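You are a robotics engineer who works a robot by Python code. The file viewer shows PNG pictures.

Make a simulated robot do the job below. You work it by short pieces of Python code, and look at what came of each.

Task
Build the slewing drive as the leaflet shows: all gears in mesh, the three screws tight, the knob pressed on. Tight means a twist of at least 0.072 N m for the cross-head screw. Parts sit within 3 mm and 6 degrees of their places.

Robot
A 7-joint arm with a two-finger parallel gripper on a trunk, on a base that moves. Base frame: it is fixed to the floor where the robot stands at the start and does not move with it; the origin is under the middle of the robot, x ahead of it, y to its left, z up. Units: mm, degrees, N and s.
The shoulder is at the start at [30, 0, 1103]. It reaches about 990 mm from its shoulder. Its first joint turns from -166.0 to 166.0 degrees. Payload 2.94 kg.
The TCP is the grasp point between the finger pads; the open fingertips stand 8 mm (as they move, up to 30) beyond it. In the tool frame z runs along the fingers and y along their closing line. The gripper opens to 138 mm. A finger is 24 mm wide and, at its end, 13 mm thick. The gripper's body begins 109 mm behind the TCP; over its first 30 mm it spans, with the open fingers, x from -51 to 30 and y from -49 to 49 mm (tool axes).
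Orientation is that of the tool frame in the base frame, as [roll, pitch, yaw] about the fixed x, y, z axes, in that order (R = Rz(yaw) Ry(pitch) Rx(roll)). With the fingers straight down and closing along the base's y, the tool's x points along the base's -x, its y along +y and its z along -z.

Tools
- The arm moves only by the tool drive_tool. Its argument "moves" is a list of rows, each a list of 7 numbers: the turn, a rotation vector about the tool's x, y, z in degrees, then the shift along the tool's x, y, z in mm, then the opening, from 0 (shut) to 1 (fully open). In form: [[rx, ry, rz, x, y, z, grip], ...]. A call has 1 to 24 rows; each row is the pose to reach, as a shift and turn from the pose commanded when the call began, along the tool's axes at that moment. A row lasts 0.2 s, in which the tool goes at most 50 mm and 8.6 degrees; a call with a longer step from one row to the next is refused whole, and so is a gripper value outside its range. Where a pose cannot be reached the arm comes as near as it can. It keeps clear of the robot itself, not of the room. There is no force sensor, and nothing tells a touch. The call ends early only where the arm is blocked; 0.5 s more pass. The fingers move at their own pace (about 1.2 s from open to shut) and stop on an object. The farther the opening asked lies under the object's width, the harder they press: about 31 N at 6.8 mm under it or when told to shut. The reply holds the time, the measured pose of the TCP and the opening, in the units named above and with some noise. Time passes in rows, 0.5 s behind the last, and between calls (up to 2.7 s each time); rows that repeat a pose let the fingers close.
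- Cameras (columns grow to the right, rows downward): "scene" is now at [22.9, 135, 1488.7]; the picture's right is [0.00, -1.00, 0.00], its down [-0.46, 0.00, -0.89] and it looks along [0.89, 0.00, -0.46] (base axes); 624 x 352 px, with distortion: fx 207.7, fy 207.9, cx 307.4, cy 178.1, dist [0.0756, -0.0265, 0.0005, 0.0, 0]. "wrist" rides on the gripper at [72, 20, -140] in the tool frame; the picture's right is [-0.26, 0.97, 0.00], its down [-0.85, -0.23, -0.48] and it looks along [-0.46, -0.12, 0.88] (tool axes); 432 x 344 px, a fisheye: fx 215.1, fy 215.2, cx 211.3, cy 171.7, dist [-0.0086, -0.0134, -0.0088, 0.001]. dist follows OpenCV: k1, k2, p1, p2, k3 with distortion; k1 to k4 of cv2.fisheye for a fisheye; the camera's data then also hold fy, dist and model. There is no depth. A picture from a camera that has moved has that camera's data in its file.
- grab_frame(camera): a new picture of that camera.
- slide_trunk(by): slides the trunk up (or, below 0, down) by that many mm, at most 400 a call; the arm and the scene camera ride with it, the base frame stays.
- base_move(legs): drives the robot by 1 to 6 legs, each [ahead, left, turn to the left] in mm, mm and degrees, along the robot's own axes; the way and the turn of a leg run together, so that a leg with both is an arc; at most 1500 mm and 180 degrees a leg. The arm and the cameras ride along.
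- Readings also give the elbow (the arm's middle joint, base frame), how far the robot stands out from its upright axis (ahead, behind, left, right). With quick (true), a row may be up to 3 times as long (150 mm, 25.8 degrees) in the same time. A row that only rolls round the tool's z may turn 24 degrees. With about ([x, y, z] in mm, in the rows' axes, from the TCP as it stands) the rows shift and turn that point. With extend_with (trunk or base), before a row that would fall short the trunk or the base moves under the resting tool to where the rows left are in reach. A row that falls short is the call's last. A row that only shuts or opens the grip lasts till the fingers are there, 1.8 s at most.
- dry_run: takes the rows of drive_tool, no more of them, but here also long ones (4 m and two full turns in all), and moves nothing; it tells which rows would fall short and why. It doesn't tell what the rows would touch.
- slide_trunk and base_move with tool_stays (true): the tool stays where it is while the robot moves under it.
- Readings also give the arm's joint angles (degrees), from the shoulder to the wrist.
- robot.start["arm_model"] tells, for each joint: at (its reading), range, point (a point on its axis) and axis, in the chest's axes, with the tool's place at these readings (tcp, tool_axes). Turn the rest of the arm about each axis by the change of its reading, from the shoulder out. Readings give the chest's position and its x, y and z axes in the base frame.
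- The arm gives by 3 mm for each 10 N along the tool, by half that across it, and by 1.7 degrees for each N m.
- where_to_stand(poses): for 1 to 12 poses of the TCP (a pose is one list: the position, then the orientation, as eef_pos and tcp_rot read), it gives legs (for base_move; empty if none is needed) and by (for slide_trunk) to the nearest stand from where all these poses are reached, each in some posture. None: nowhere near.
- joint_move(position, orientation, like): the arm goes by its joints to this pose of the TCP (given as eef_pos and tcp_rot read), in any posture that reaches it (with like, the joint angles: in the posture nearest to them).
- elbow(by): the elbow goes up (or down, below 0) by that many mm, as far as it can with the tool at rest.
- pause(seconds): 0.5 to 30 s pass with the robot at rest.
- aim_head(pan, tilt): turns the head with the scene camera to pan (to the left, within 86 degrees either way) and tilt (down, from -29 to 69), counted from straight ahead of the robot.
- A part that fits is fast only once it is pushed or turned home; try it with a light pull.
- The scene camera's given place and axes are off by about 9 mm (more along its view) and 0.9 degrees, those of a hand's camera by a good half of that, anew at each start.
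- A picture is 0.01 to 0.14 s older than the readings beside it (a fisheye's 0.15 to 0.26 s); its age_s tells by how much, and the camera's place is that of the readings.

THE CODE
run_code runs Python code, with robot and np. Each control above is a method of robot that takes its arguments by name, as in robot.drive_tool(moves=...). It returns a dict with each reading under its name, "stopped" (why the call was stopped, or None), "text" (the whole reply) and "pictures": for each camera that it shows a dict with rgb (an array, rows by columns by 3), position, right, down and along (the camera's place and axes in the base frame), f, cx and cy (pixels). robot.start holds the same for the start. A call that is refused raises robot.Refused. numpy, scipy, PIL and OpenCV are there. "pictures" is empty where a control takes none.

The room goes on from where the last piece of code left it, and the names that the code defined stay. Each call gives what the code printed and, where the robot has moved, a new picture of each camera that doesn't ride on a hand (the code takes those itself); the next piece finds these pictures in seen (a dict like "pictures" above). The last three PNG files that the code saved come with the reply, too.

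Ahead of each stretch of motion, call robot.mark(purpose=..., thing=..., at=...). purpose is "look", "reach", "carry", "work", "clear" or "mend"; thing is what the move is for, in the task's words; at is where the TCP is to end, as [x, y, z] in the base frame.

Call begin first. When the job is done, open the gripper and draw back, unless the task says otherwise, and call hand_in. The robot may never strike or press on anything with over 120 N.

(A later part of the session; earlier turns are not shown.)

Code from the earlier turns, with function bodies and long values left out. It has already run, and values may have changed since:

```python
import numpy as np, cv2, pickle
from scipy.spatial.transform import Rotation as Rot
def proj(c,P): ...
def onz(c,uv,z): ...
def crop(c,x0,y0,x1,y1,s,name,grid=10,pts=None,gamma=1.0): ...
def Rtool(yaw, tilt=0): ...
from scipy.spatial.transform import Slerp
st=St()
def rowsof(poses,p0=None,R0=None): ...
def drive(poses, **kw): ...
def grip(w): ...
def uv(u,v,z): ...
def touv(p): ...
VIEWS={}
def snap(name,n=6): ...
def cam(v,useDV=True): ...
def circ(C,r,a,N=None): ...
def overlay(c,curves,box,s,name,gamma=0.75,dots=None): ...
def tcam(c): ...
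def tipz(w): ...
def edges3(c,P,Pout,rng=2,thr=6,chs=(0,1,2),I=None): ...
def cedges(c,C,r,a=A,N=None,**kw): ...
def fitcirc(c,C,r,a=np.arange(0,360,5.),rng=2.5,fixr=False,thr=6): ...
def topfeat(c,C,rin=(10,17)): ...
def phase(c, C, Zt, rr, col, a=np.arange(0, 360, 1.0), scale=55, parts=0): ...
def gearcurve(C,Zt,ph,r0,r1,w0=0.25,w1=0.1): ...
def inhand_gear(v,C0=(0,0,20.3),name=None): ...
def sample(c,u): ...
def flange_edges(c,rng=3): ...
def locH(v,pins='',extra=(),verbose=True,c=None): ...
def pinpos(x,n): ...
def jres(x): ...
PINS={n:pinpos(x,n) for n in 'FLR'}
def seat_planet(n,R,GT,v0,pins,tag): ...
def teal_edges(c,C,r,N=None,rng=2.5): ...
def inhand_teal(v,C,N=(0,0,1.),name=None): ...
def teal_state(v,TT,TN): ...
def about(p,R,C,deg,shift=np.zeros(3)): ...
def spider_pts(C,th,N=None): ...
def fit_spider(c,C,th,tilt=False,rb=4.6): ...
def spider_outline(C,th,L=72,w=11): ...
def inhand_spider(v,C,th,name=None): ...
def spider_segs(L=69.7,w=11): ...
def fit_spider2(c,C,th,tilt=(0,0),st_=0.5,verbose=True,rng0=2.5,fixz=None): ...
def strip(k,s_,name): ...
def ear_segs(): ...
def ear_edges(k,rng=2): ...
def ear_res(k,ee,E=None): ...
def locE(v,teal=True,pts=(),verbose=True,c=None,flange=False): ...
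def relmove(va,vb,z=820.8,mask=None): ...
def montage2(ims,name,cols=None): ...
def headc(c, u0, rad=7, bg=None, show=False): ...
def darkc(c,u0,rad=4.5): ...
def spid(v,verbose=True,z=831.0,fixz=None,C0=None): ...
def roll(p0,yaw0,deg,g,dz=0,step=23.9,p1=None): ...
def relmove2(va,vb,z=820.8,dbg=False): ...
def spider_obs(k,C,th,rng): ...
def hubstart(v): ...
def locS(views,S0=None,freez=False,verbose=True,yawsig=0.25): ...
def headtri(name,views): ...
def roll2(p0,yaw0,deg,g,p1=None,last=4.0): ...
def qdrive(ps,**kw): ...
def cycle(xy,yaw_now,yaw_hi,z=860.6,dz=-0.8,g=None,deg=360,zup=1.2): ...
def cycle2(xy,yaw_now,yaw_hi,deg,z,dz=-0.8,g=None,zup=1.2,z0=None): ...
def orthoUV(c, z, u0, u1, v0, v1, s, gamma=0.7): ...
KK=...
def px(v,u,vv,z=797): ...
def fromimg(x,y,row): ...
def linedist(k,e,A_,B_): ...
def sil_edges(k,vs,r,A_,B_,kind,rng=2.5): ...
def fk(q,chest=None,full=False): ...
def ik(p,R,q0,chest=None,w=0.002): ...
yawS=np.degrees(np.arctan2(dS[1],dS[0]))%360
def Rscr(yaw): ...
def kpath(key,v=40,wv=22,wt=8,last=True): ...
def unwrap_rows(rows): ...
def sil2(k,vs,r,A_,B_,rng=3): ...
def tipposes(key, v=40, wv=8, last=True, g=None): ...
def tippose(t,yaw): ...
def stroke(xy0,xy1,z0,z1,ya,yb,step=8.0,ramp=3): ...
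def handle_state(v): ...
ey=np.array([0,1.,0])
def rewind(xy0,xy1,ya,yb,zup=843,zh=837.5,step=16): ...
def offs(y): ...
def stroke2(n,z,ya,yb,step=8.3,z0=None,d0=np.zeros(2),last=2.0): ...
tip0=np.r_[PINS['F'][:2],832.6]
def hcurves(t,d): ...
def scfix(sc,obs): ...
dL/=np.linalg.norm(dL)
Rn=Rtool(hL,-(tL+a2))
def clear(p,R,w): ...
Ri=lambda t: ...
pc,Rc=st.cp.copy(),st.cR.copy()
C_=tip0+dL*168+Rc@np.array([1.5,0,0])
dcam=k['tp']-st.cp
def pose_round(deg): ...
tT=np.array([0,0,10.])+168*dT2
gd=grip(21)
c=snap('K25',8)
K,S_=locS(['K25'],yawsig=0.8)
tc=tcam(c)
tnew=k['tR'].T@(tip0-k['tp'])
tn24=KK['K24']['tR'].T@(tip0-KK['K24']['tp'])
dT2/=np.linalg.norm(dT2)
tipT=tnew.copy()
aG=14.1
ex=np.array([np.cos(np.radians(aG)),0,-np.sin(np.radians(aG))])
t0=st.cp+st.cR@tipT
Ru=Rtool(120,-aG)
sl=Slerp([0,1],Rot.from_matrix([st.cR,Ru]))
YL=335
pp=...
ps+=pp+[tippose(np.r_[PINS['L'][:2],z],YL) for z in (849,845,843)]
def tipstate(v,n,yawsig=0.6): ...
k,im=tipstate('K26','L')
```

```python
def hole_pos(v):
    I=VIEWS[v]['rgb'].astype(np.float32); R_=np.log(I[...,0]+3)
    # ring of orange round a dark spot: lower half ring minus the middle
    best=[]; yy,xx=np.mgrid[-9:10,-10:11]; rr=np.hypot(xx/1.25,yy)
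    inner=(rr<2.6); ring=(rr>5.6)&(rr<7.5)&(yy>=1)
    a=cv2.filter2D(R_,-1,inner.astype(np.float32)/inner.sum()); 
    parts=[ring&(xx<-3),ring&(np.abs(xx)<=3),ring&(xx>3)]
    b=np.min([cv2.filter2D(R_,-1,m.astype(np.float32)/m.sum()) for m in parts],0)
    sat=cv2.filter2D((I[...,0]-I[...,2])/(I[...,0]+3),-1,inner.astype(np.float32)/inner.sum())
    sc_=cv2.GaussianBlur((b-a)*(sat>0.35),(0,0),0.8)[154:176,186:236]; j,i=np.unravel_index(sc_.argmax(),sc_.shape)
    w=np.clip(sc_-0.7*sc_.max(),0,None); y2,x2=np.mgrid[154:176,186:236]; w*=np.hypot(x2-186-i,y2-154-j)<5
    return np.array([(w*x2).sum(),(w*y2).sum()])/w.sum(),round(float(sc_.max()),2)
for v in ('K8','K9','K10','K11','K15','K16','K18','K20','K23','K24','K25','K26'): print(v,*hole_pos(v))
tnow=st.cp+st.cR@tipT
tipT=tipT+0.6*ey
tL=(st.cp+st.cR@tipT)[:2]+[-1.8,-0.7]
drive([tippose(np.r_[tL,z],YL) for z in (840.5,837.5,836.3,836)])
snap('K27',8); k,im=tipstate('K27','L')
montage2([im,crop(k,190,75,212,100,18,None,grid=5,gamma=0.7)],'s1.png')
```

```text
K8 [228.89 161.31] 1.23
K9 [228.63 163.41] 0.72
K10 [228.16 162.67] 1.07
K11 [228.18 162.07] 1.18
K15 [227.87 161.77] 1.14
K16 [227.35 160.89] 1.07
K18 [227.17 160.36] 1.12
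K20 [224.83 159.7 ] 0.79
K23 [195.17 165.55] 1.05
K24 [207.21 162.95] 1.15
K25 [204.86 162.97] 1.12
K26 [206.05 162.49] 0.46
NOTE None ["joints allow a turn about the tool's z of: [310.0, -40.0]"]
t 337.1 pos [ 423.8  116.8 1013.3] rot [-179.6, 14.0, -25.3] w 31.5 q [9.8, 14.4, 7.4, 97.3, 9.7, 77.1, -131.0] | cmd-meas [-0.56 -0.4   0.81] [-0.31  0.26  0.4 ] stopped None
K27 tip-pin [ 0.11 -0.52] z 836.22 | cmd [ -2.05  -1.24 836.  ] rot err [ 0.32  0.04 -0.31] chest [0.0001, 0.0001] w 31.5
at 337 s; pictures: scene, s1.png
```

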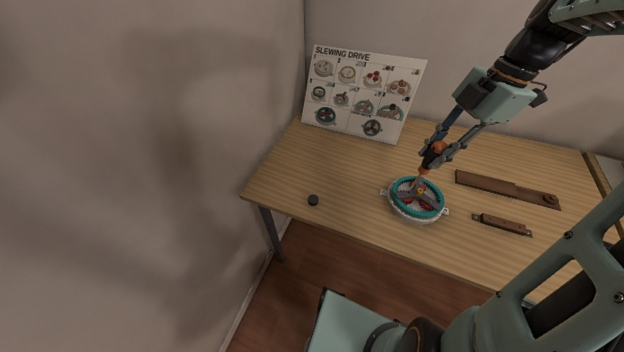

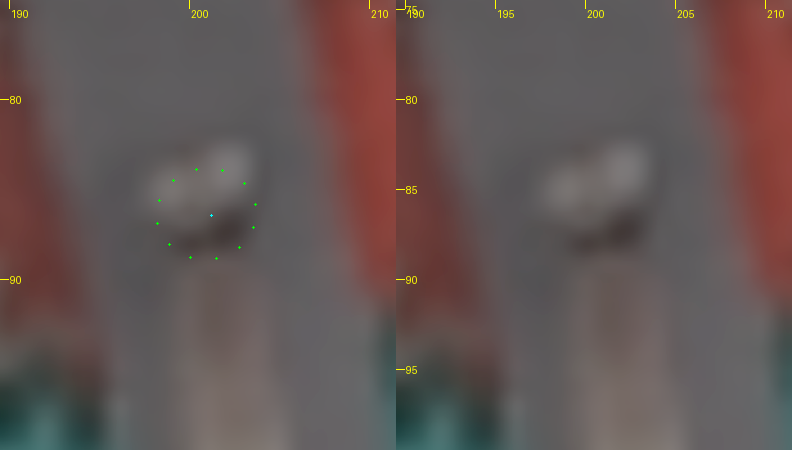

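```python
OFFY=np.array([50,120,200,260,335.]); OFFX=np.array([[-0.8,-1.2],[0,-0.4],[0,0],[-0.5,-0.2],[-2.1,-0.8]])
robot.mark(purpose='work',thing='screwdriver in the first screw',at=[float(a) for a in tippose(np.r_[PINS['L'][:2],828.5],YL)[0]])
NK=[27]
def seg(n,ya,yb,z=828.5,first=False,d0=np.zeros(2)):
    t1=PINS[n][:2]+offs(ya)+d0
    ps=([tippose(np.r_[t1,zz],ya) for zz in (833.5,831)] if first else [])+stroke2(n,z,ya,yb,z0=831 if first else z,d0=d0)
    drive(ps); NK[0]+=1; v='K%d'%NK[0]; snap(v,8); k,im=tipstate(v,n,yawsig=1.5); print('hole',*hole_pos(v))
    return v
def showK(vs): montage2([crop(VIEWS[v],165,60,260,210,4,None,grid=10,gamma=0.7) for v in vs],'s0.png')
v=seg('L',335,235,first=True); showK(['K27',v])
```

```text
NOTE None ["joints allow a turn about the tool's z of: [200.0, -140.0]"]
t 340.4 pos [ 420.6  118.9 1009.2] rot [-179.8, 14.8, -124.4] w 31.5 q [3.9, -0.9, 3.7, 116.7, 8.2, 51.3, -31.1] | cmd-meas [ 0.26 -0.72 -2.59] [-0.47  0.56 -0.55] stopped None
K28 tip-pin [-0.3   0.27] z 831.66 | cmd [ -0.29  -0.12 828.5 ] rot err [ 0.3  -0.57  1.92] chest [-0.0005, -0.0002] w 31.5
hole [203.85 163.02] 0.54
at 340 s; pictures: scene, s0.png
```

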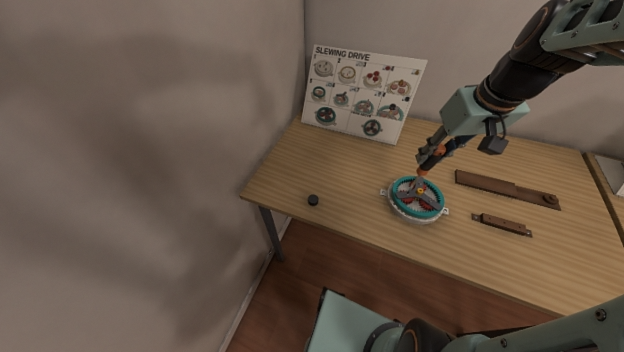

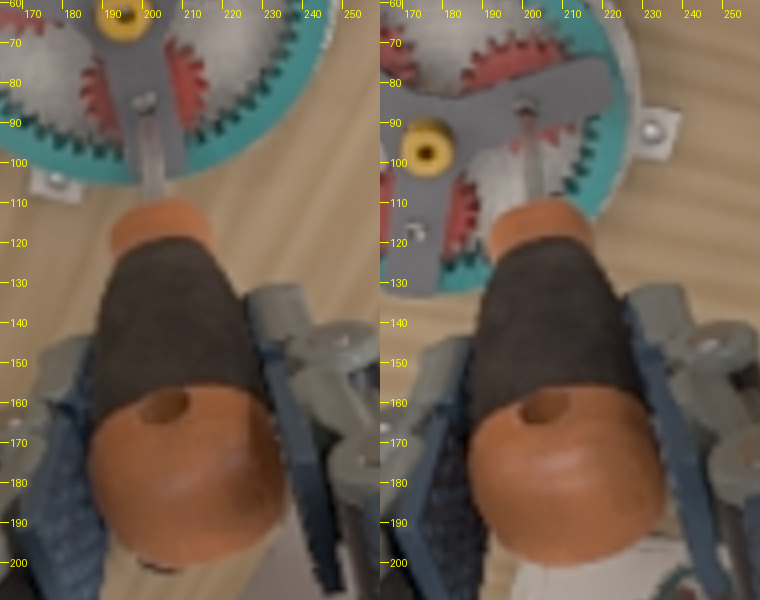

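```python
v=seg('L',235,170,z=828); showK(['K28',v])
```

```text
NOTE None ["joints allow a turn about the tool's z of: [110.0, -230.0]"]
t 342.4 pos [ 422.2  121.3 1009. ] rot [-180.0, 14.7, 170.7] w 31.5 q [-1.1, 1.8, 10.4, 113.7, -14.0, 55.8, 57.0] | cmd-meas [-0.98 -0.21 -2.89] [ 0.1   0.59 -0.7 ] stopped None
K29 tip-pin [0.06 0.31] z 831.48 | cmd [  0.    -0.15 828.  ] rot err [-0.03 -0.56  1.77] chest [-0.0005, -0.0003] w 31.5
hole [204.32 162.55] 0.93
at 342 s; pictures: scene, s0.png
```

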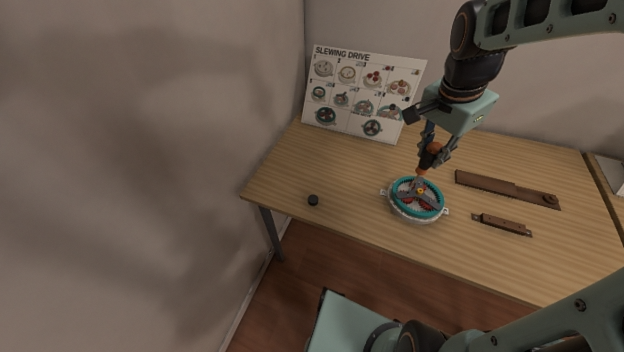

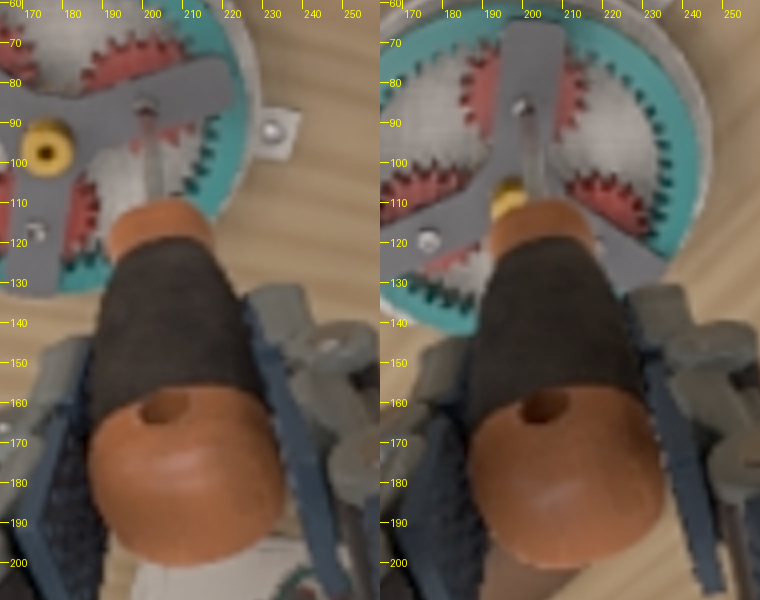

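```python
v=seg('L',170,115,z=828); showK(['K29',v])
```

```text
NOTE None ["joints allow a turn about the tool's z of: [60.0, -330.0]"]
t 344.4 pos [ 422.4  122.8 1008.5] rot [179.6, 14.5, 115.6] w 31.5 q [-6.4, 11.3, 7.6, 102.2, -16.3, 71.4, 113.3] | cmd-meas [ 0.99 -0.81 -2.39] [ 0.2   0.52 -0.7 ] stopped None
K30 tip-pin [0.01 0.96] z 831.14 | cmd [ -0.06  -0.46 828.  ] rot err [-0.18 -0.45  0.8 ] chest [-0.0006, -0.0003] w 31.5
hole [204.84 161.82] 1.23
at 344 s; pictures: scene, s0.png
```

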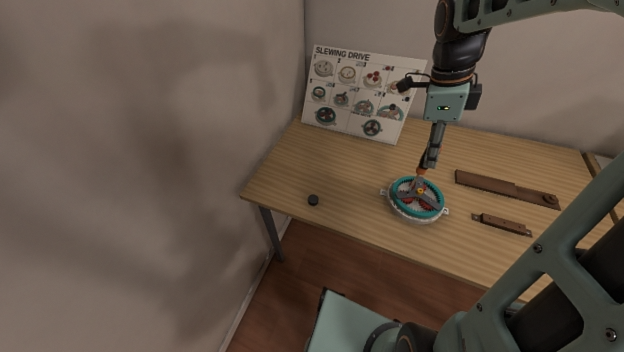

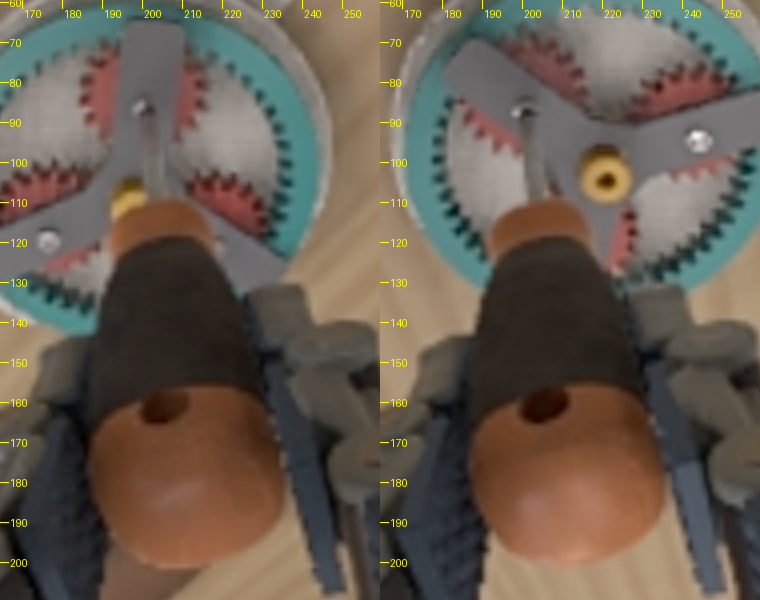

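```python
v=seg('L',115,65,z=827.7); showK(['K30',v])
```

```text
NOTE None ["joints allow a turn about the tool's z of: [20.0, -360.0]"]
t 346.1 pos [ 424.1  121.8 1008.8] rot [179.8, 13.8, 66.6] w 33.0 q [-5.4, 17.7, 3.6, 93.2, -7.9, 81.3, 153.5] | cmd-meas [ 0.84 -1.32 -2.99] [-0.19  0.3  -1.65] stopped None
K31 tip-pin [-0.15  1.91] z 831.3 | cmd [ -0.63  -1.03 827.7 ] rot err [ 0.96 -0.35  2.44] chest [-0.0007, -0.0003] w 33.0
hole [201.05 162.21] 1.22
at 346 s; pictures: scene, s0.png
```

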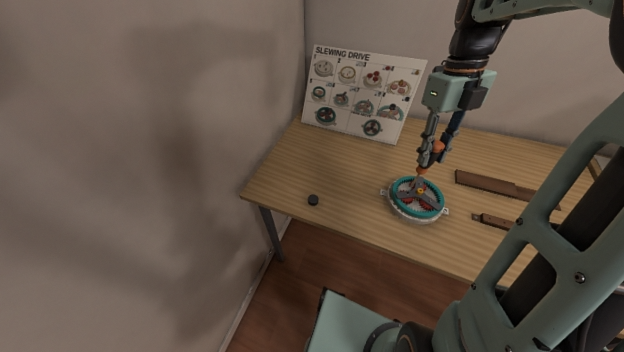

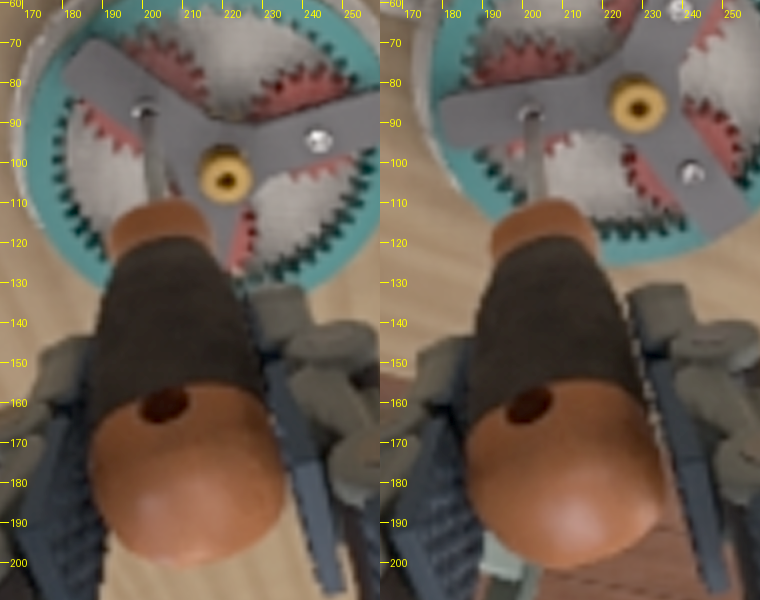

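```python
t0=st.cp+st.cR@tipT; YR=230
ps=[tippose(t0+[0,0,3],66.5),tippose(t0+[0,0,10],67)]
ps+=tipposes([(t0+[0,0,10],67,-aG),(t0+[1,-6,22],82,-aG),(np.r_[433,86,852],150,-aG),(np.r_[PINS['R'][:2],851],YR,-aG)],v=30,wv=18,last=False)
ps+=[tippose(np.r_[PINS['R'][:2],z],YR) for z in (848,844.5,843)]
print(len(ps),robot.dry_run(moves=unwrap_rows(rowsof(ps)))['text'])
robot.mark(purpose='carry',thing='screwdriver',at=[float(a) for a in ps[-1][0]])
drive(ps,quick=True)
snap('K32',8); NK[0]=32; k,im=tipstate('K32','R'); print(hole_pos('K32'))
montage2([im,crop(k,190,75,212,100,18,None,grid=5,gamma=0.7)],'s1.png'); showK(['K31','K32'])
```

```text
15 every row is in reach
NOTE None ["joints allow a turn about the tool's z of: [200.0, -130.0]"]
t 349.4 pos [ 454.1   62.3 1019.8] rot [-179.9, 14.5, -130.4] w 33.0 q [6.2, -0.9, -3.3, 114.7, 8.8, 53.9, -34.6] | cmd-meas [-0.53 -0.01  1.31] [-0.24  0.33  0.42] stopped None
K32 tip-pin [ 0.32 -0.1 ] z 842.98 | cmd [  0.   0. 843.] rot err [ 0.34 -0.08 -0.09] chest [0.0001, 0.0] w 33.0
(array([199.7 , 163.42]), 0.55)
at 349 s; pictures: scene, s1.png, s0.png
```

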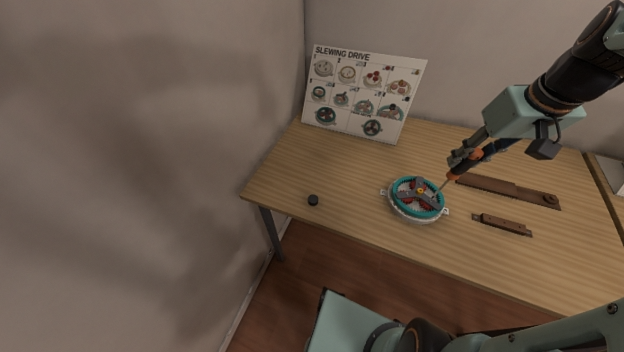

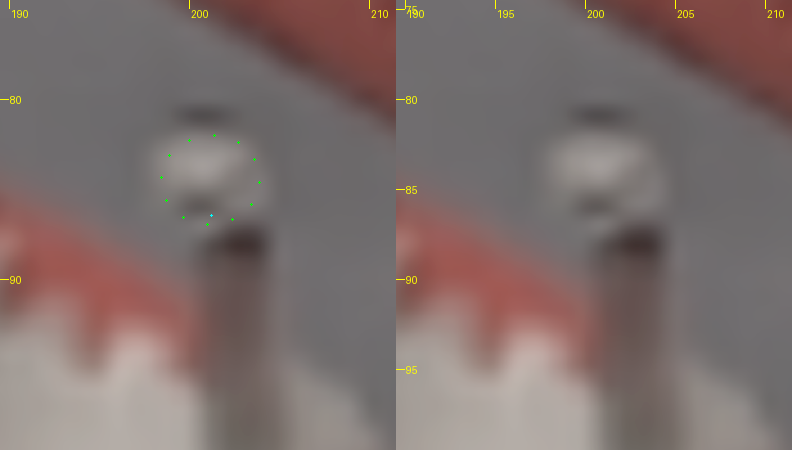

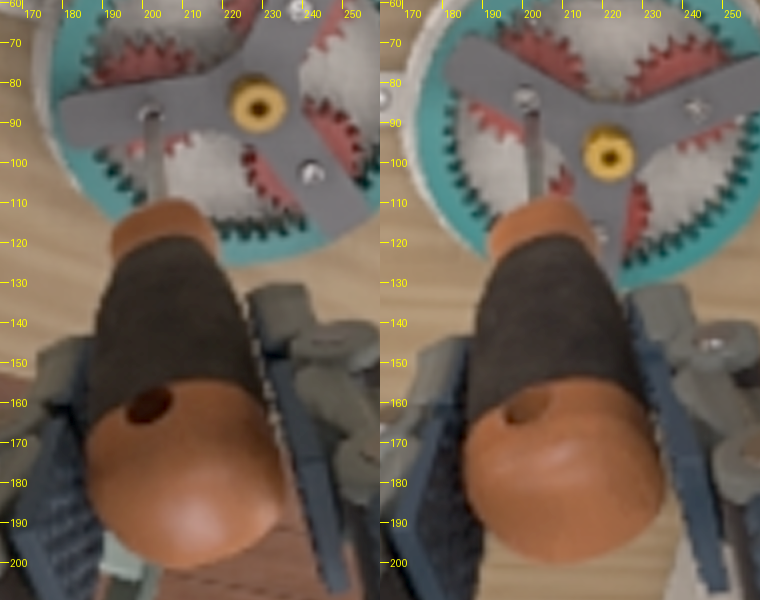

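```python
tipT=tipT-0.93*ex+1.15*ey
tR_=(st.cp+st.cR@tipT)[:2]+[-0.05,-1.5]
drive([tippose(np.r_[tR_,z],YR) for z in (840.5,837.5,836.3,836)])
snap('K33',8); NK[0]=33; k,im=tipstate('K33','R')
montage2([im,crop(k,190,75,212,100,18,None,grid=5,gamma=0.7)],'s1.png')
```

```text
NOTE None ["joints allow a turn about the tool's z of: [200.0, -130.0]"]
t 350.5 pos [ 453.7   61.3 1012.3] rot [-179.9, 14.5, -130.4] w 33.0 q [6.3, -0.6, -3.4, 115.6, 9.0, 52.7, -35.0] | cmd-meas [-0.18 -0.51  1.81] [-0.24  0.33  0.42] stopped None
K33 tip-pin [-0.35  0.25] z 835.02 | cmd [ -0.33  -0.05 836.  ] rot err [ 0.17 -0.25 -0.52] chest [0.0, 0.0] w 33.0
at 351 s; pictures: scene, s1.png
```

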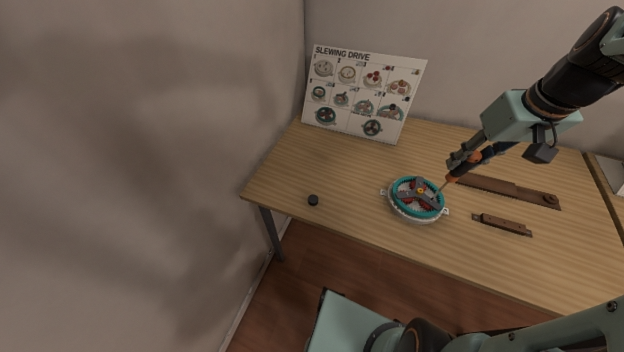

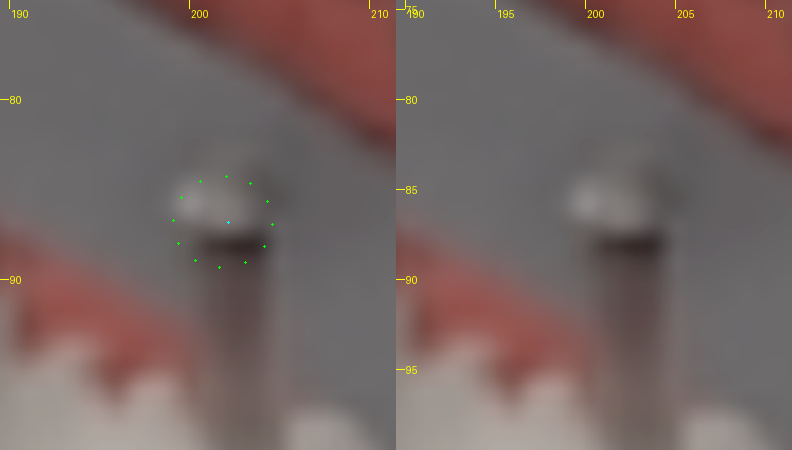

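```python
robot.mark(purpose='work',thing='screwdriver in the third screw',at=[float(a) for a in tippose(np.r_[PINS['R'][:2],828],YR)[0]])
v=seg('R',230,195,z=828.3,first=True); showK(['K33',v])
```

```text
NOTE None ["joints allow a turn about the tool's z of: [160.0, -180.0]"]
t 352.3 pos [ 452.6   63.  1009.8] rot [-180.0, 14.8, -165.2] w 33.0 q [3.8, -1.4, 0.6, 117.1, -3.5, 50.0, 13.1] | cmd-meas [ 0.13 -0.46 -3.39] [-0.18  0.68  0.2 ] stopped None
K34 tip-pin [0.04 0.38] z 831.54 | cmd [  0.    -0.02 828.3 ] rot err [ 0.2  -0.54  0.53] chest [-0.0008, -0.0002] w 33.0
hole [199.68 163.22] 0.81
at 352 s; pictures: scene, s0.png
```

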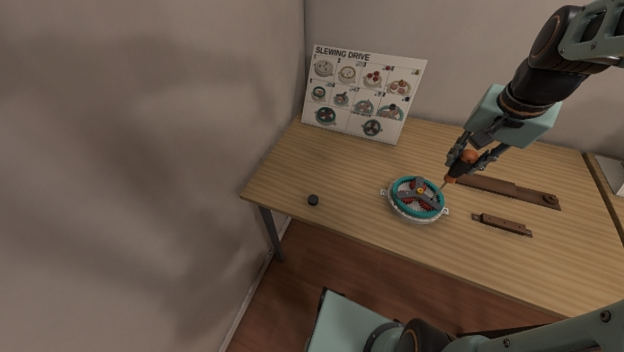

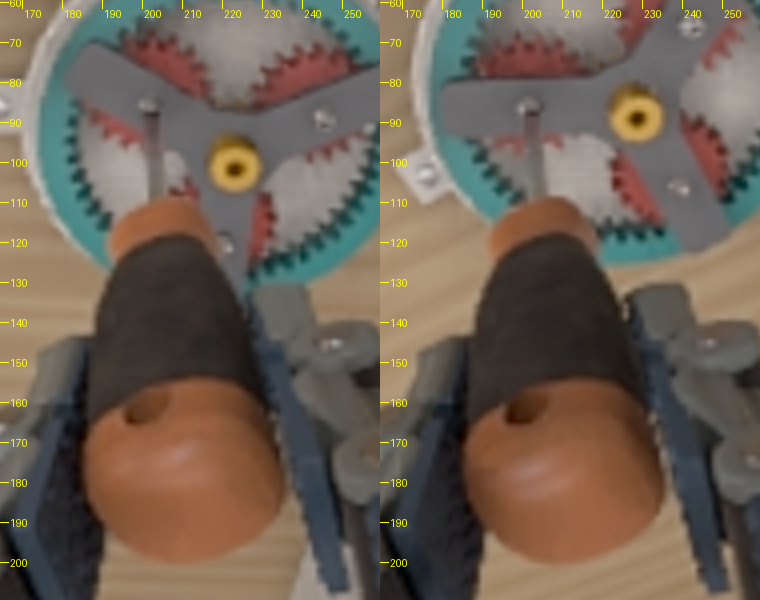

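```python
v=seg('R',195,160,z=828); showK(['K34',v])
```

```text
NOTE None ["joints allow a turn about the tool's z of: [110.0, -230.0]"]
t 353.5 pos [ 452.5   65.8 1010.3] rot [179.8, 14.6, 160.0] w 33.0 q [0.9, 2.0, 3.6, 113.4, -13.8, 56.2, 58.6] | cmd-meas [ 0.29 -1.37 -4.19] [-0.01  0.54 -0.05] stopped None
K35 tip-pin [0.15 0.39] z 832.13 | cmd [  0.   -0.2 828. ] rot err [-0.2  -0.34  1.85] chest [-0.0007, -0.0003] w 33.0
hole [200.48 162.28] 1.04
at 353 s; pictures: scene, s0.png
```

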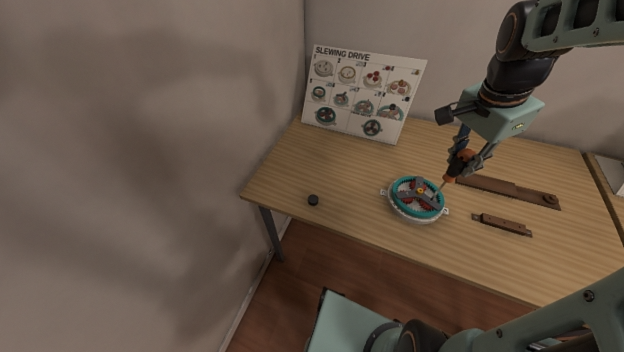

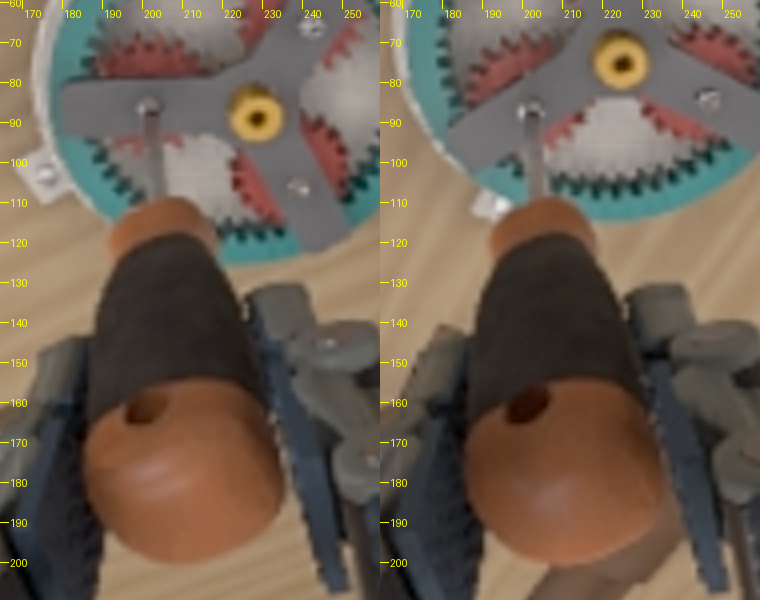

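```python
v=seg('R',160,120,z=828); showK(['K35',v])
```

```text
NOTE None ["joints allow a turn about the tool's z of: [70.0, -280.0]"]
t 354.9 pos [ 453.2   66.8 1008.3] rot [179.3, 14.4, 120.0] w 33.0 q [-2.6, 8.7, 2.2, 105.4, -16.0, 67.2, 100.2] | cmd-meas [ 1.08 -0.75 -2.19] [-0.08  0.74 -0.17] stopped None
K36 tip-pin [-0.29  1.14] z 831.15 | cmd [  0.   -0.4 828. ] rot err [ 0.04 -0.65  2.1 ] chest [-0.0008, -0.0004] w 33.0
hole [200.53 161.88] 1.16
at 355 s; pictures: scene, s0.png
```

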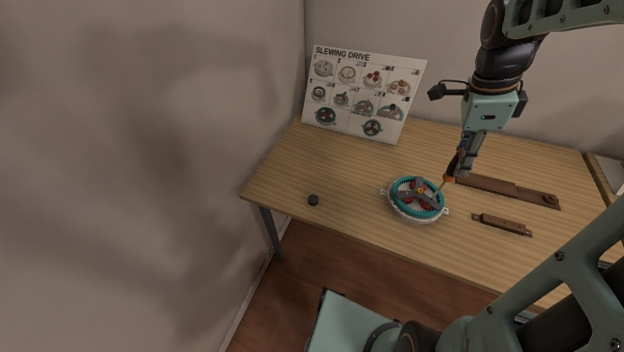

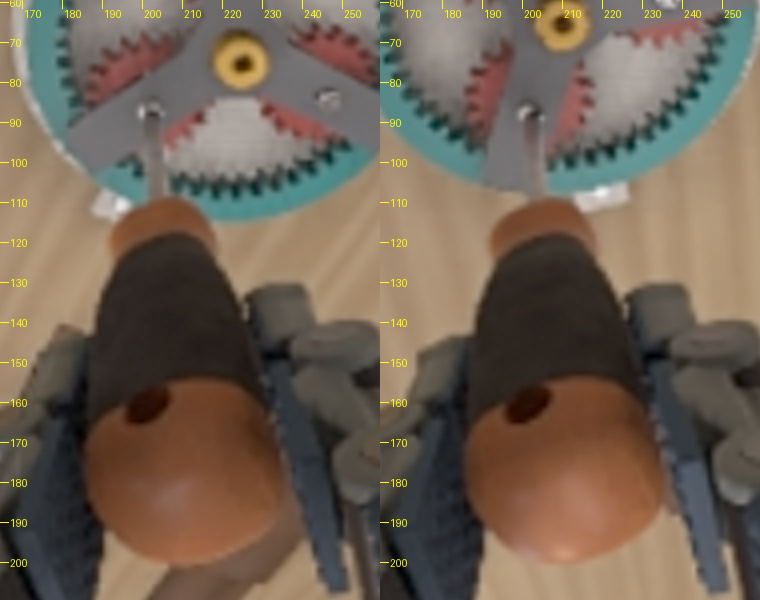

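```python
v=seg('R',120,65,z=827.7); showK(['K36',v])
```

```text
NOTE None ["joints allow a turn about the tool's z of: [30.0, -360.0]"]
t 356.8 pos [ 456.9   66.8 1009.1] rot [179.5, 13.8, 65.4] w 33.0 q [-4.5, 17.3, -4.8, 93.9, -7.2, 79.9, 145.3] | cmd-meas [-0.08 -1.21 -3.29] [-0.07  0.57 -0.52] stopped None
K37 tip-pin [1.2  1.32] z 831.36 | cmd [ -0.63  -1.03 827.7 ] rot err [ 0.18 -0.42  1.05] chest [-0.0007, -0.0003] w 33.0
hole [200.67 161.43] 1.12
at 357 s; pictures: scene, s0.png
```

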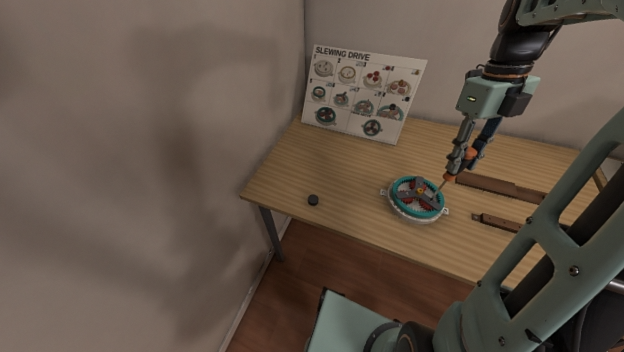

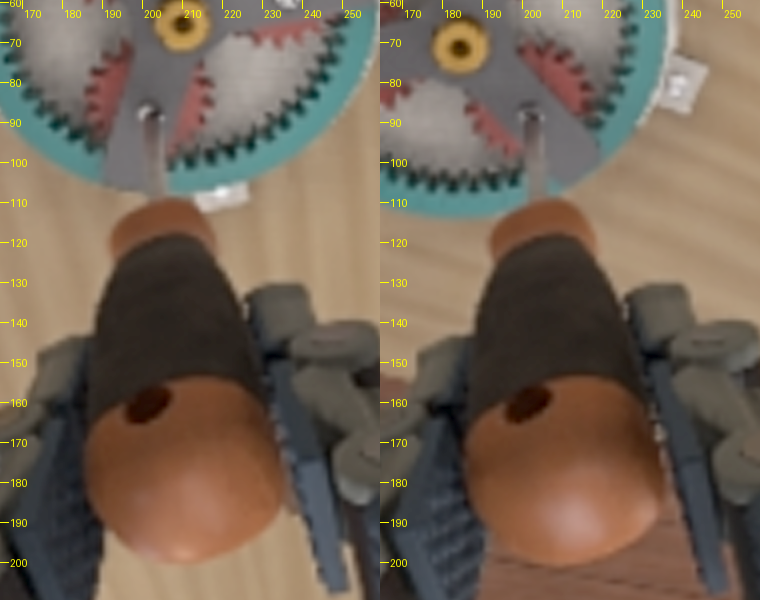

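```python
xy0=(st.cp+st.cR@tipT)[:2]
ps=rewind(xy0,PINS['R'][:2]+[-0.3,-0.1],65,245,zup=842,zh=836.3,step=18)
print(len(ps)); drive(ps,quick=True)
snap('K38',8); NK[0]=38; k,im=tipstate('K38','R')
montage2([im,crop(k,190,75,212,100,18,None,grid=5,gamma=0.7)],'s1.png')
```

```text
16
NOTE None ["joints allow a turn about the tool's z of: [220.0, -110.0]"]
t 360.3 pos [ 452.7   60.9 1012.5] rot [-179.5, 14.6, -115.1] w 33.0 q [4.9, 1.1, -7.0, 113.8, 12.8, 55.6, -54.2] | cmd-meas [ 1.62 -0.64  1.91] [-0.25  0.65  0.22] stopped None
K38 tip-pin [ 0.66 -0.68] z 835.96 | cmd [ -0.3  -0.1 836.3] rot err [ 0.3  -0.65 -0.09] chest [0.0002, 0.0001] w 33.0
at 360 s; pictures: scene, s1.png
```

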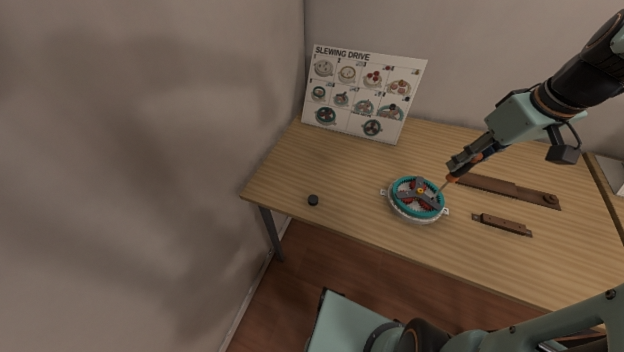

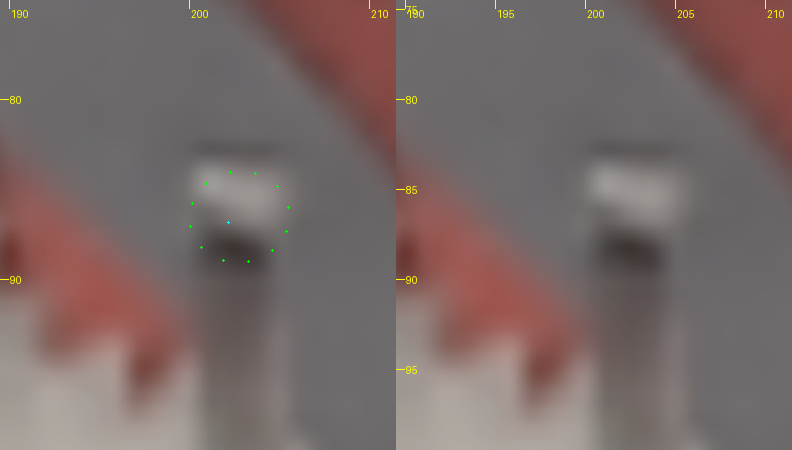

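```python
tipT=tipT-0.6*ex
d0=(st.cp+st.cR@tipT)[:2]+[-0.9,0.1]-(PINS['R'][:2]+offs(245)); print(d0)
v=seg('R',245,185,z=828,first=True,d0=d0); showK(['K38',v])
```

```text
[-0.57  0.69]
NOTE None ["joints allow a turn about the tool's z of: [140.0, -200.0]"]
t 362.5 pos [ 451.6   63.4 1009.7] rot [179.9, 14.7, -174.5] w 33.0 q [0.6, -1.0, -0.5, 116.8, -7.2, 50.8, 26.3] | cmd-meas [ 0.42 -0.37 -3.59] [-0.15  0.59 -0.52] stopped None
K39 tip-pin [-0.14  0.45] z 831.51 | cmd [  0.    -0.08 828.  ] rot err [ 0.12 -0.47  1.31] chest [-0.0008, -0.0002] w 33.0
hole [199.42 162.4 ] 0.72
at 363 s; pictures: scene, s0.png
```

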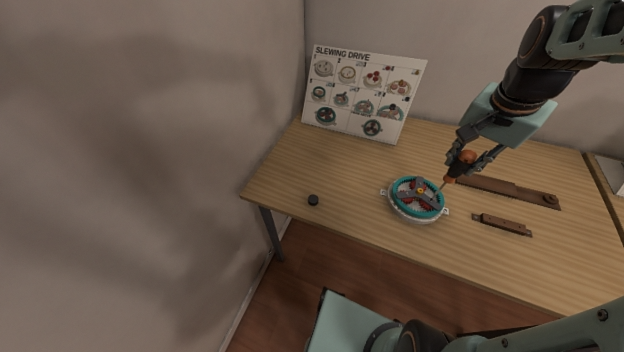

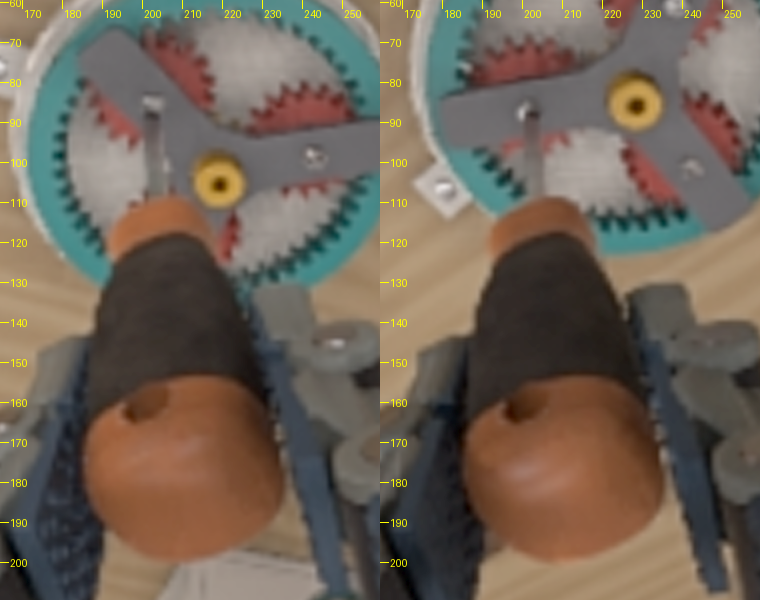

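```python
v=seg('R',185,140,z=827.8); showK(['K39',v])
```

```text
NOTE None ["joints allow a turn about the tool's z of: [90.0, -250.0]"]
t 364.2 pos [ 452.6   66.7 1009.3] rot [179.8, 14.3, 140.8] w 33.0 q [-3.1, 5.3, 1.2, 109.5, -15.7, 61.6, 79.7] | cmd-meas [ 0.32 -0.94 -3.39] [-0.02  0.28 -0.85] stopped None
K40 tip-pin [-0.34  0.93] z 831.65 | cmd [  0.   -0.3 827.8] rot err [-0.01 -0.24  2.45] chest [-0.0005, -0.0004] w 33.0
hole [200.67 160.97] 1.13
at 364 s; pictures: scene, s0.png
```

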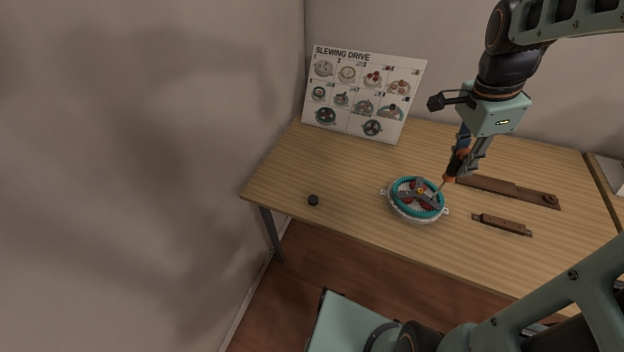

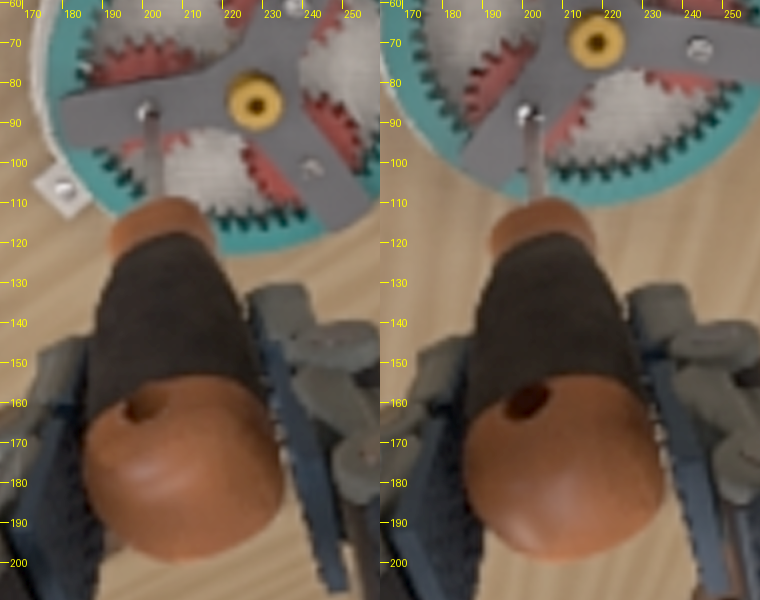

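```python
v=seg('R',140,110,z=827.7); showK(['K40',v])
```

```text
NOTE None ["joints allow a turn about the tool's z of: [60.0, -290.0]"]
t 365.5 pos [ 454.2   68.1 1008.7] rot [179.5, 14.1, 110.5] w 33.6 q [-5.3, 10.5, -1.0, 103.1, -14.6, 69.8, 108.3] | cmd-meas [ 0.3  -1.34 -2.89] [-0.17  0.45 -0.62] stopped None
K41 tip-pin [0.43 1.84] z 830.96 | cmd [ -0.11  -0.51 827.7 ] rot err [ 0.11 -0.4   1.16] chest [-0.0004, -0.0002] w 33.6
hole [194.77 164.71] 0.48
at 366 s; pictures: scene, s0.png
```

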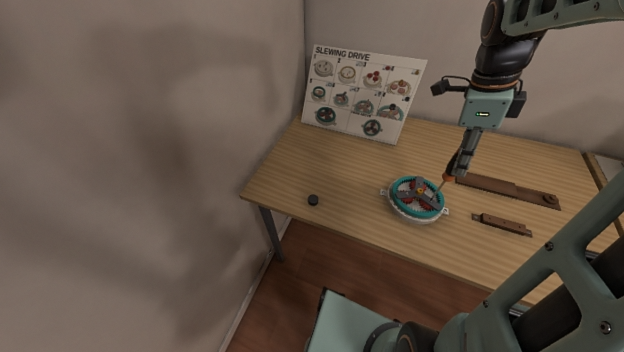

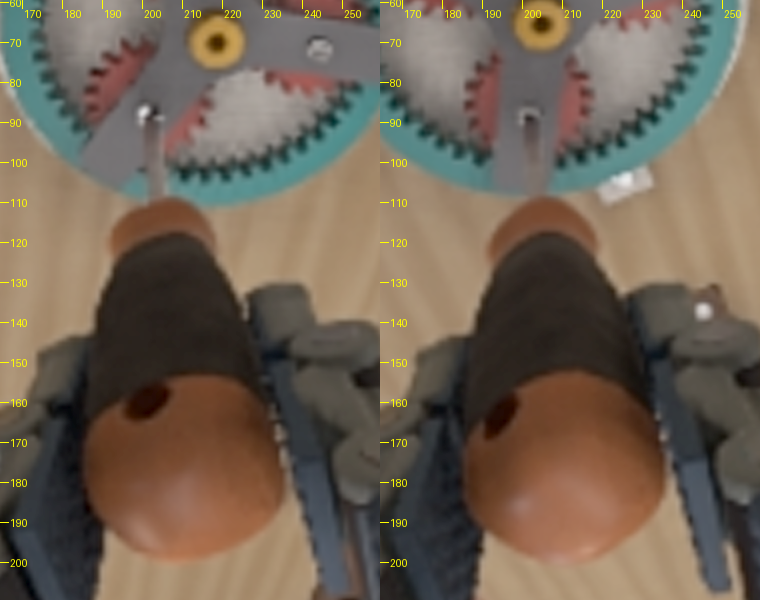

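```python
CH=np.array(st.r['chest position'])
tipT=tipT-0.8*ex
aT=np.degrees(np.arctan2(tipT[0],tipT[2]-10)); print(aT,tipT)
tiltP=70.0; RP=Rtool(yawS,tiltP)
for du,dv in((0,0),(-10,-8),(-15,-12),(-22,-15)):
    tipP=uv(610.3+du,-213+dv,783.2); pP=tipP-RP@tipT
    q,e=ik(pP,RP,np.array([-30,80,-10,30,-40,100,-60.])); print(du,dv,touv(pP),q,round(e,2),'corner z',(pP+RP@np.array([-12,0,31.]))[2],'body z',(pP+RP@np.array([-51,0,-109.]))[2],'axis z',(pP+RP@np.array([0,0,10.]))[2])
tipP=uv(610.3-13,-213-10,783.2)
t0=st.cp+st.cR@tipT
ps=[tippose(t0+[0,0,3],111),tippose(t0+[0,0,10],112)]
ps+=tipposes([(t0+[0,0,10],112,-aG),(t0+[8,0,25],126,-aG),(np.array([540,75,868.]),215,-10),(np.r_[tipP[:2]+[-15,0],862],yawS,5)],v=30,wv=18,last=False)
ps2=tipposes([(np.r_[tipP[:2]+[-15,0],862],yawS,5),(np.r_[tipP[:2],838],yawS,55),(np.r_[tipP[:2],815],yawS,tiltP)],v=40,wv=8)
print(len(ps),len(ps2)); 
for a,R,g in ps+ps2: print(touv(a+R@tipT).round(0),touv(a).round(0),touv(a-272*R[:,2]).round(0))
pP=tipP-RP@tipT
print(robot.dry_run(moves=unwrap_rows(rowsof((ps+ps2)[1:][-23:]+[(pP,RP,gd)])))['text'])
```

```text
13.2839535416582 [ 38.7    0.04 173.92]
0 0 [613.49 -36.36 806.32] [-31.28  95.45 -14.62  11.01 -45.81 109.57 -63.36] 2.76 corner z 784.4382279799279 body z 795.6730358348711 axis z 802.8969624391979
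-10 -8 [603.49 -44.36 806.32] [-32.99  87.7  -14.18  27.72 -44.31 104.03 -56.93] 0.0 corner z 784.4382279799279 body z 795.6730358348711 axis z 802.8969624391979
-15 -12 [598.49 -48.36 806.32] [-33.55  84.99 -13.97  33.57 -44.08 101.83 -54.72] 0.0 corner z 784.4382279799279 body z 795.6730358348711 axis z 802.8969624391979
-22 -15 [591.49 -51.36 806.32] [-34.19  82.48 -13.79  39.02 -43.87  99.88 -52.57] 0.0 corner z 784.4382279799279 body z 795.6730358348711 axis z 802.8969624391979
13 10
[ 429. -168.  831.] [ 429. -163. 1009.] [ 439.  -98. 1273.]
[ 429. -168.  838.] [ 429. -163. 1016.] [ 437.  -98. 1280.]
[ 439. -173.  850.] [ 438. -169. 1028.] [ 427. -105. 1292.]
[ 452. -178.  856.] [ 451. -176. 1034.] [ 423. -121. 1299.]
[ 466. -183.  859.] [ 466. -183. 1037.] [ 426. -141. 1303.]
[ 480. -188.  862.] [ 482. -189. 1040.] [ 434. -163. 1307.]
[ 493. -193.  865.] [ 499. -194. 1043.] [ 449. -183. 1310.]
[ 508. -197.  867.] [ 517. -197. 1045.] [ 473. -200. 1313.]
[ 523. -201.  867.] [ 538. -195. 1044.] [ 507. -208. 1314.]
[ 538. -205.  866.] [ 559. -189. 1042.] [ 543. -201. 1313.]
[ 553. -209.  864.] [ 574. -179. 1039.] [ 571. -183. 1311.]
[ 569. -212.  863.] [ 583. -170. 1036.] [ 585. -161. 1308.]
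[ 584. -216.  862.] [ 585. -162. 1032.] [ 586. -138. 1303.]
[ 585. -216.  860.] [ 586. -151. 1026.] [ 587. -109. 1295.]
[ 587. -217.  856.] [ 589. -130. 1012.] [ 590.  -52. 1272.]
[ 589. -219.  853.] [ 591. -111.  995.] [ 593.    2. 1242.]
[ 591. -220.  849.] [594. -94. 975.] [ 596.   52. 1205.]
[ 593. -221.  845.] [596. -79. 953.] [ 599.   97. 1160.]
[ 595. -222.  841.] [598. -67. 929.] [ 602.  136. 1110.]
[ 597. -223.  835.] [600. -57. 900.] [ 604.  168. 1053.]
[ 597. -223.  825.] [600. -50. 867.] [605. 194. 987.]
[ 597. -223.  817.] [600. -47. 845.] [605. 206. 945.]
[ 597. -223.  815.] [600. -46. 838.] [605. 209. 931.]
every row is in reach
at 366 s; pictures: scene
```

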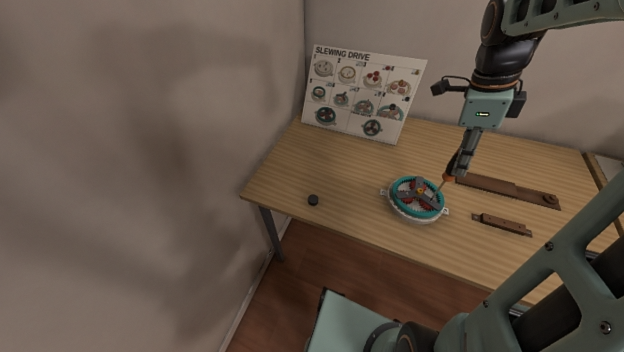

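```python
print(touv(onz(KK['K2'],[(181.5,74),(215,64.5)],781.3)[0]),touv(onz(KK['K2'],[(215,64.5)],781.3)[0]))
robot.mark(purpose='carry',thing='screwdriver',at=[float(a) for a in pP])
drive(ps+ps2,quick=True)
c=snap('K42',8); k=cam('K42',False)
overlay(k,[np.array([st.p+st.R@tipT]),np.array([tipP])],(100,0,400,290),3.5,'s0.png')
print(touv(st.p+st.R@tipT))
```

```text
[ 640.09 -253.99  781.3 ] [ 582.36 -253.08  781.3 ]
NOTE None ["joints allow a turn about the tool's z of: [230.0, -120.0]"]
t 370.5 pos [547.7 252.8 837.3] rot [-178.9, -70.1, -62.8] w 33.0 q [-30.4, 81.1, -2.7, 35.4, -55.2, 105.3, -53.6] | cmd-meas [-0.9  -0.32  0.82] [-0.09  0.38 -0.06] stopped None
[ 598.56 -223.21  814.5 ]
at 371 s; pictures: scene, s0.png
```

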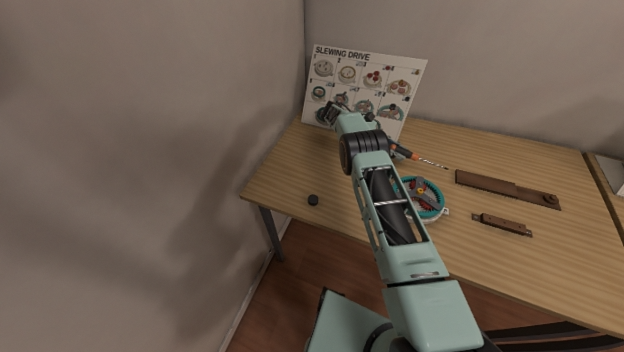

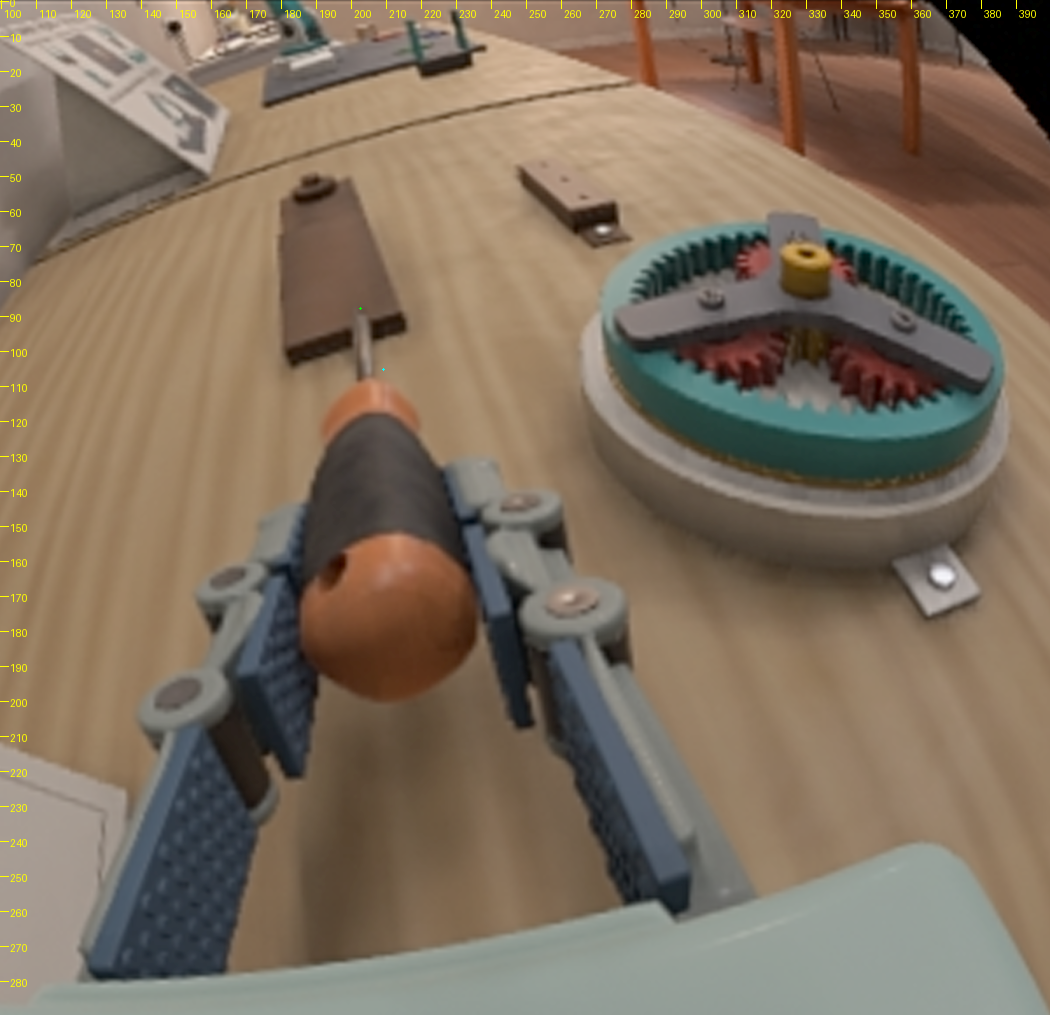

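```python
drive([(pP+[0,0,z],RP,gd) for z in (24,14,6,1,-1)]); print(st.r['chest axes'][2])
snap('K43',6)
robot.mark(purpose='clear',thing='screwdriver',at=[float(a) for a in pP+[0,0,60]])
drive([(pP+[0,0,-1],RP,grip(46)),(pP+[0,0,-1],RP,grip(46))]); print(st.r['chest axes'][2])
snap('K44',6)
montage2([crop(VIEWS[v],150,60,280,230,4,None,grid=10,gamma=0.7) for v in('K43','K44')],'s0.png')
```

```text
NOTE None ["joints allow a turn about the tool's z of: [230.0, -120.0]"]
t 371.8 pos [548.4 253.5 806.7] rot [-179.0, -70.1, -62.7] w 33.0 q [-30.2, 86.2, -2.9, 30.0, -54.9, 105.3, -53.8] | cmd-meas [-1.6  -1.02 -1.38] [-0.07  0.35 -0.06] stopped None
[0.0001, 0.0, 1.0]
NOTE None ["joints allow a turn about the tool's z of: [230.0, -120.0]"]
t 372.6 pos [548.5 253.6 806.7] rot [-179.0, -70.1, -62.7] w 46.1 q [-30.2, 86.3, -2.9, 29.9, -54.9, 105.4, -53.8] | cmd-meas [-1.7  -1.12 -1.38] [-0.07  0.35 -0.06] stopped None
[0.0, 0.0, 1.0]
at 373 s; pictures: scene, s0.png
```

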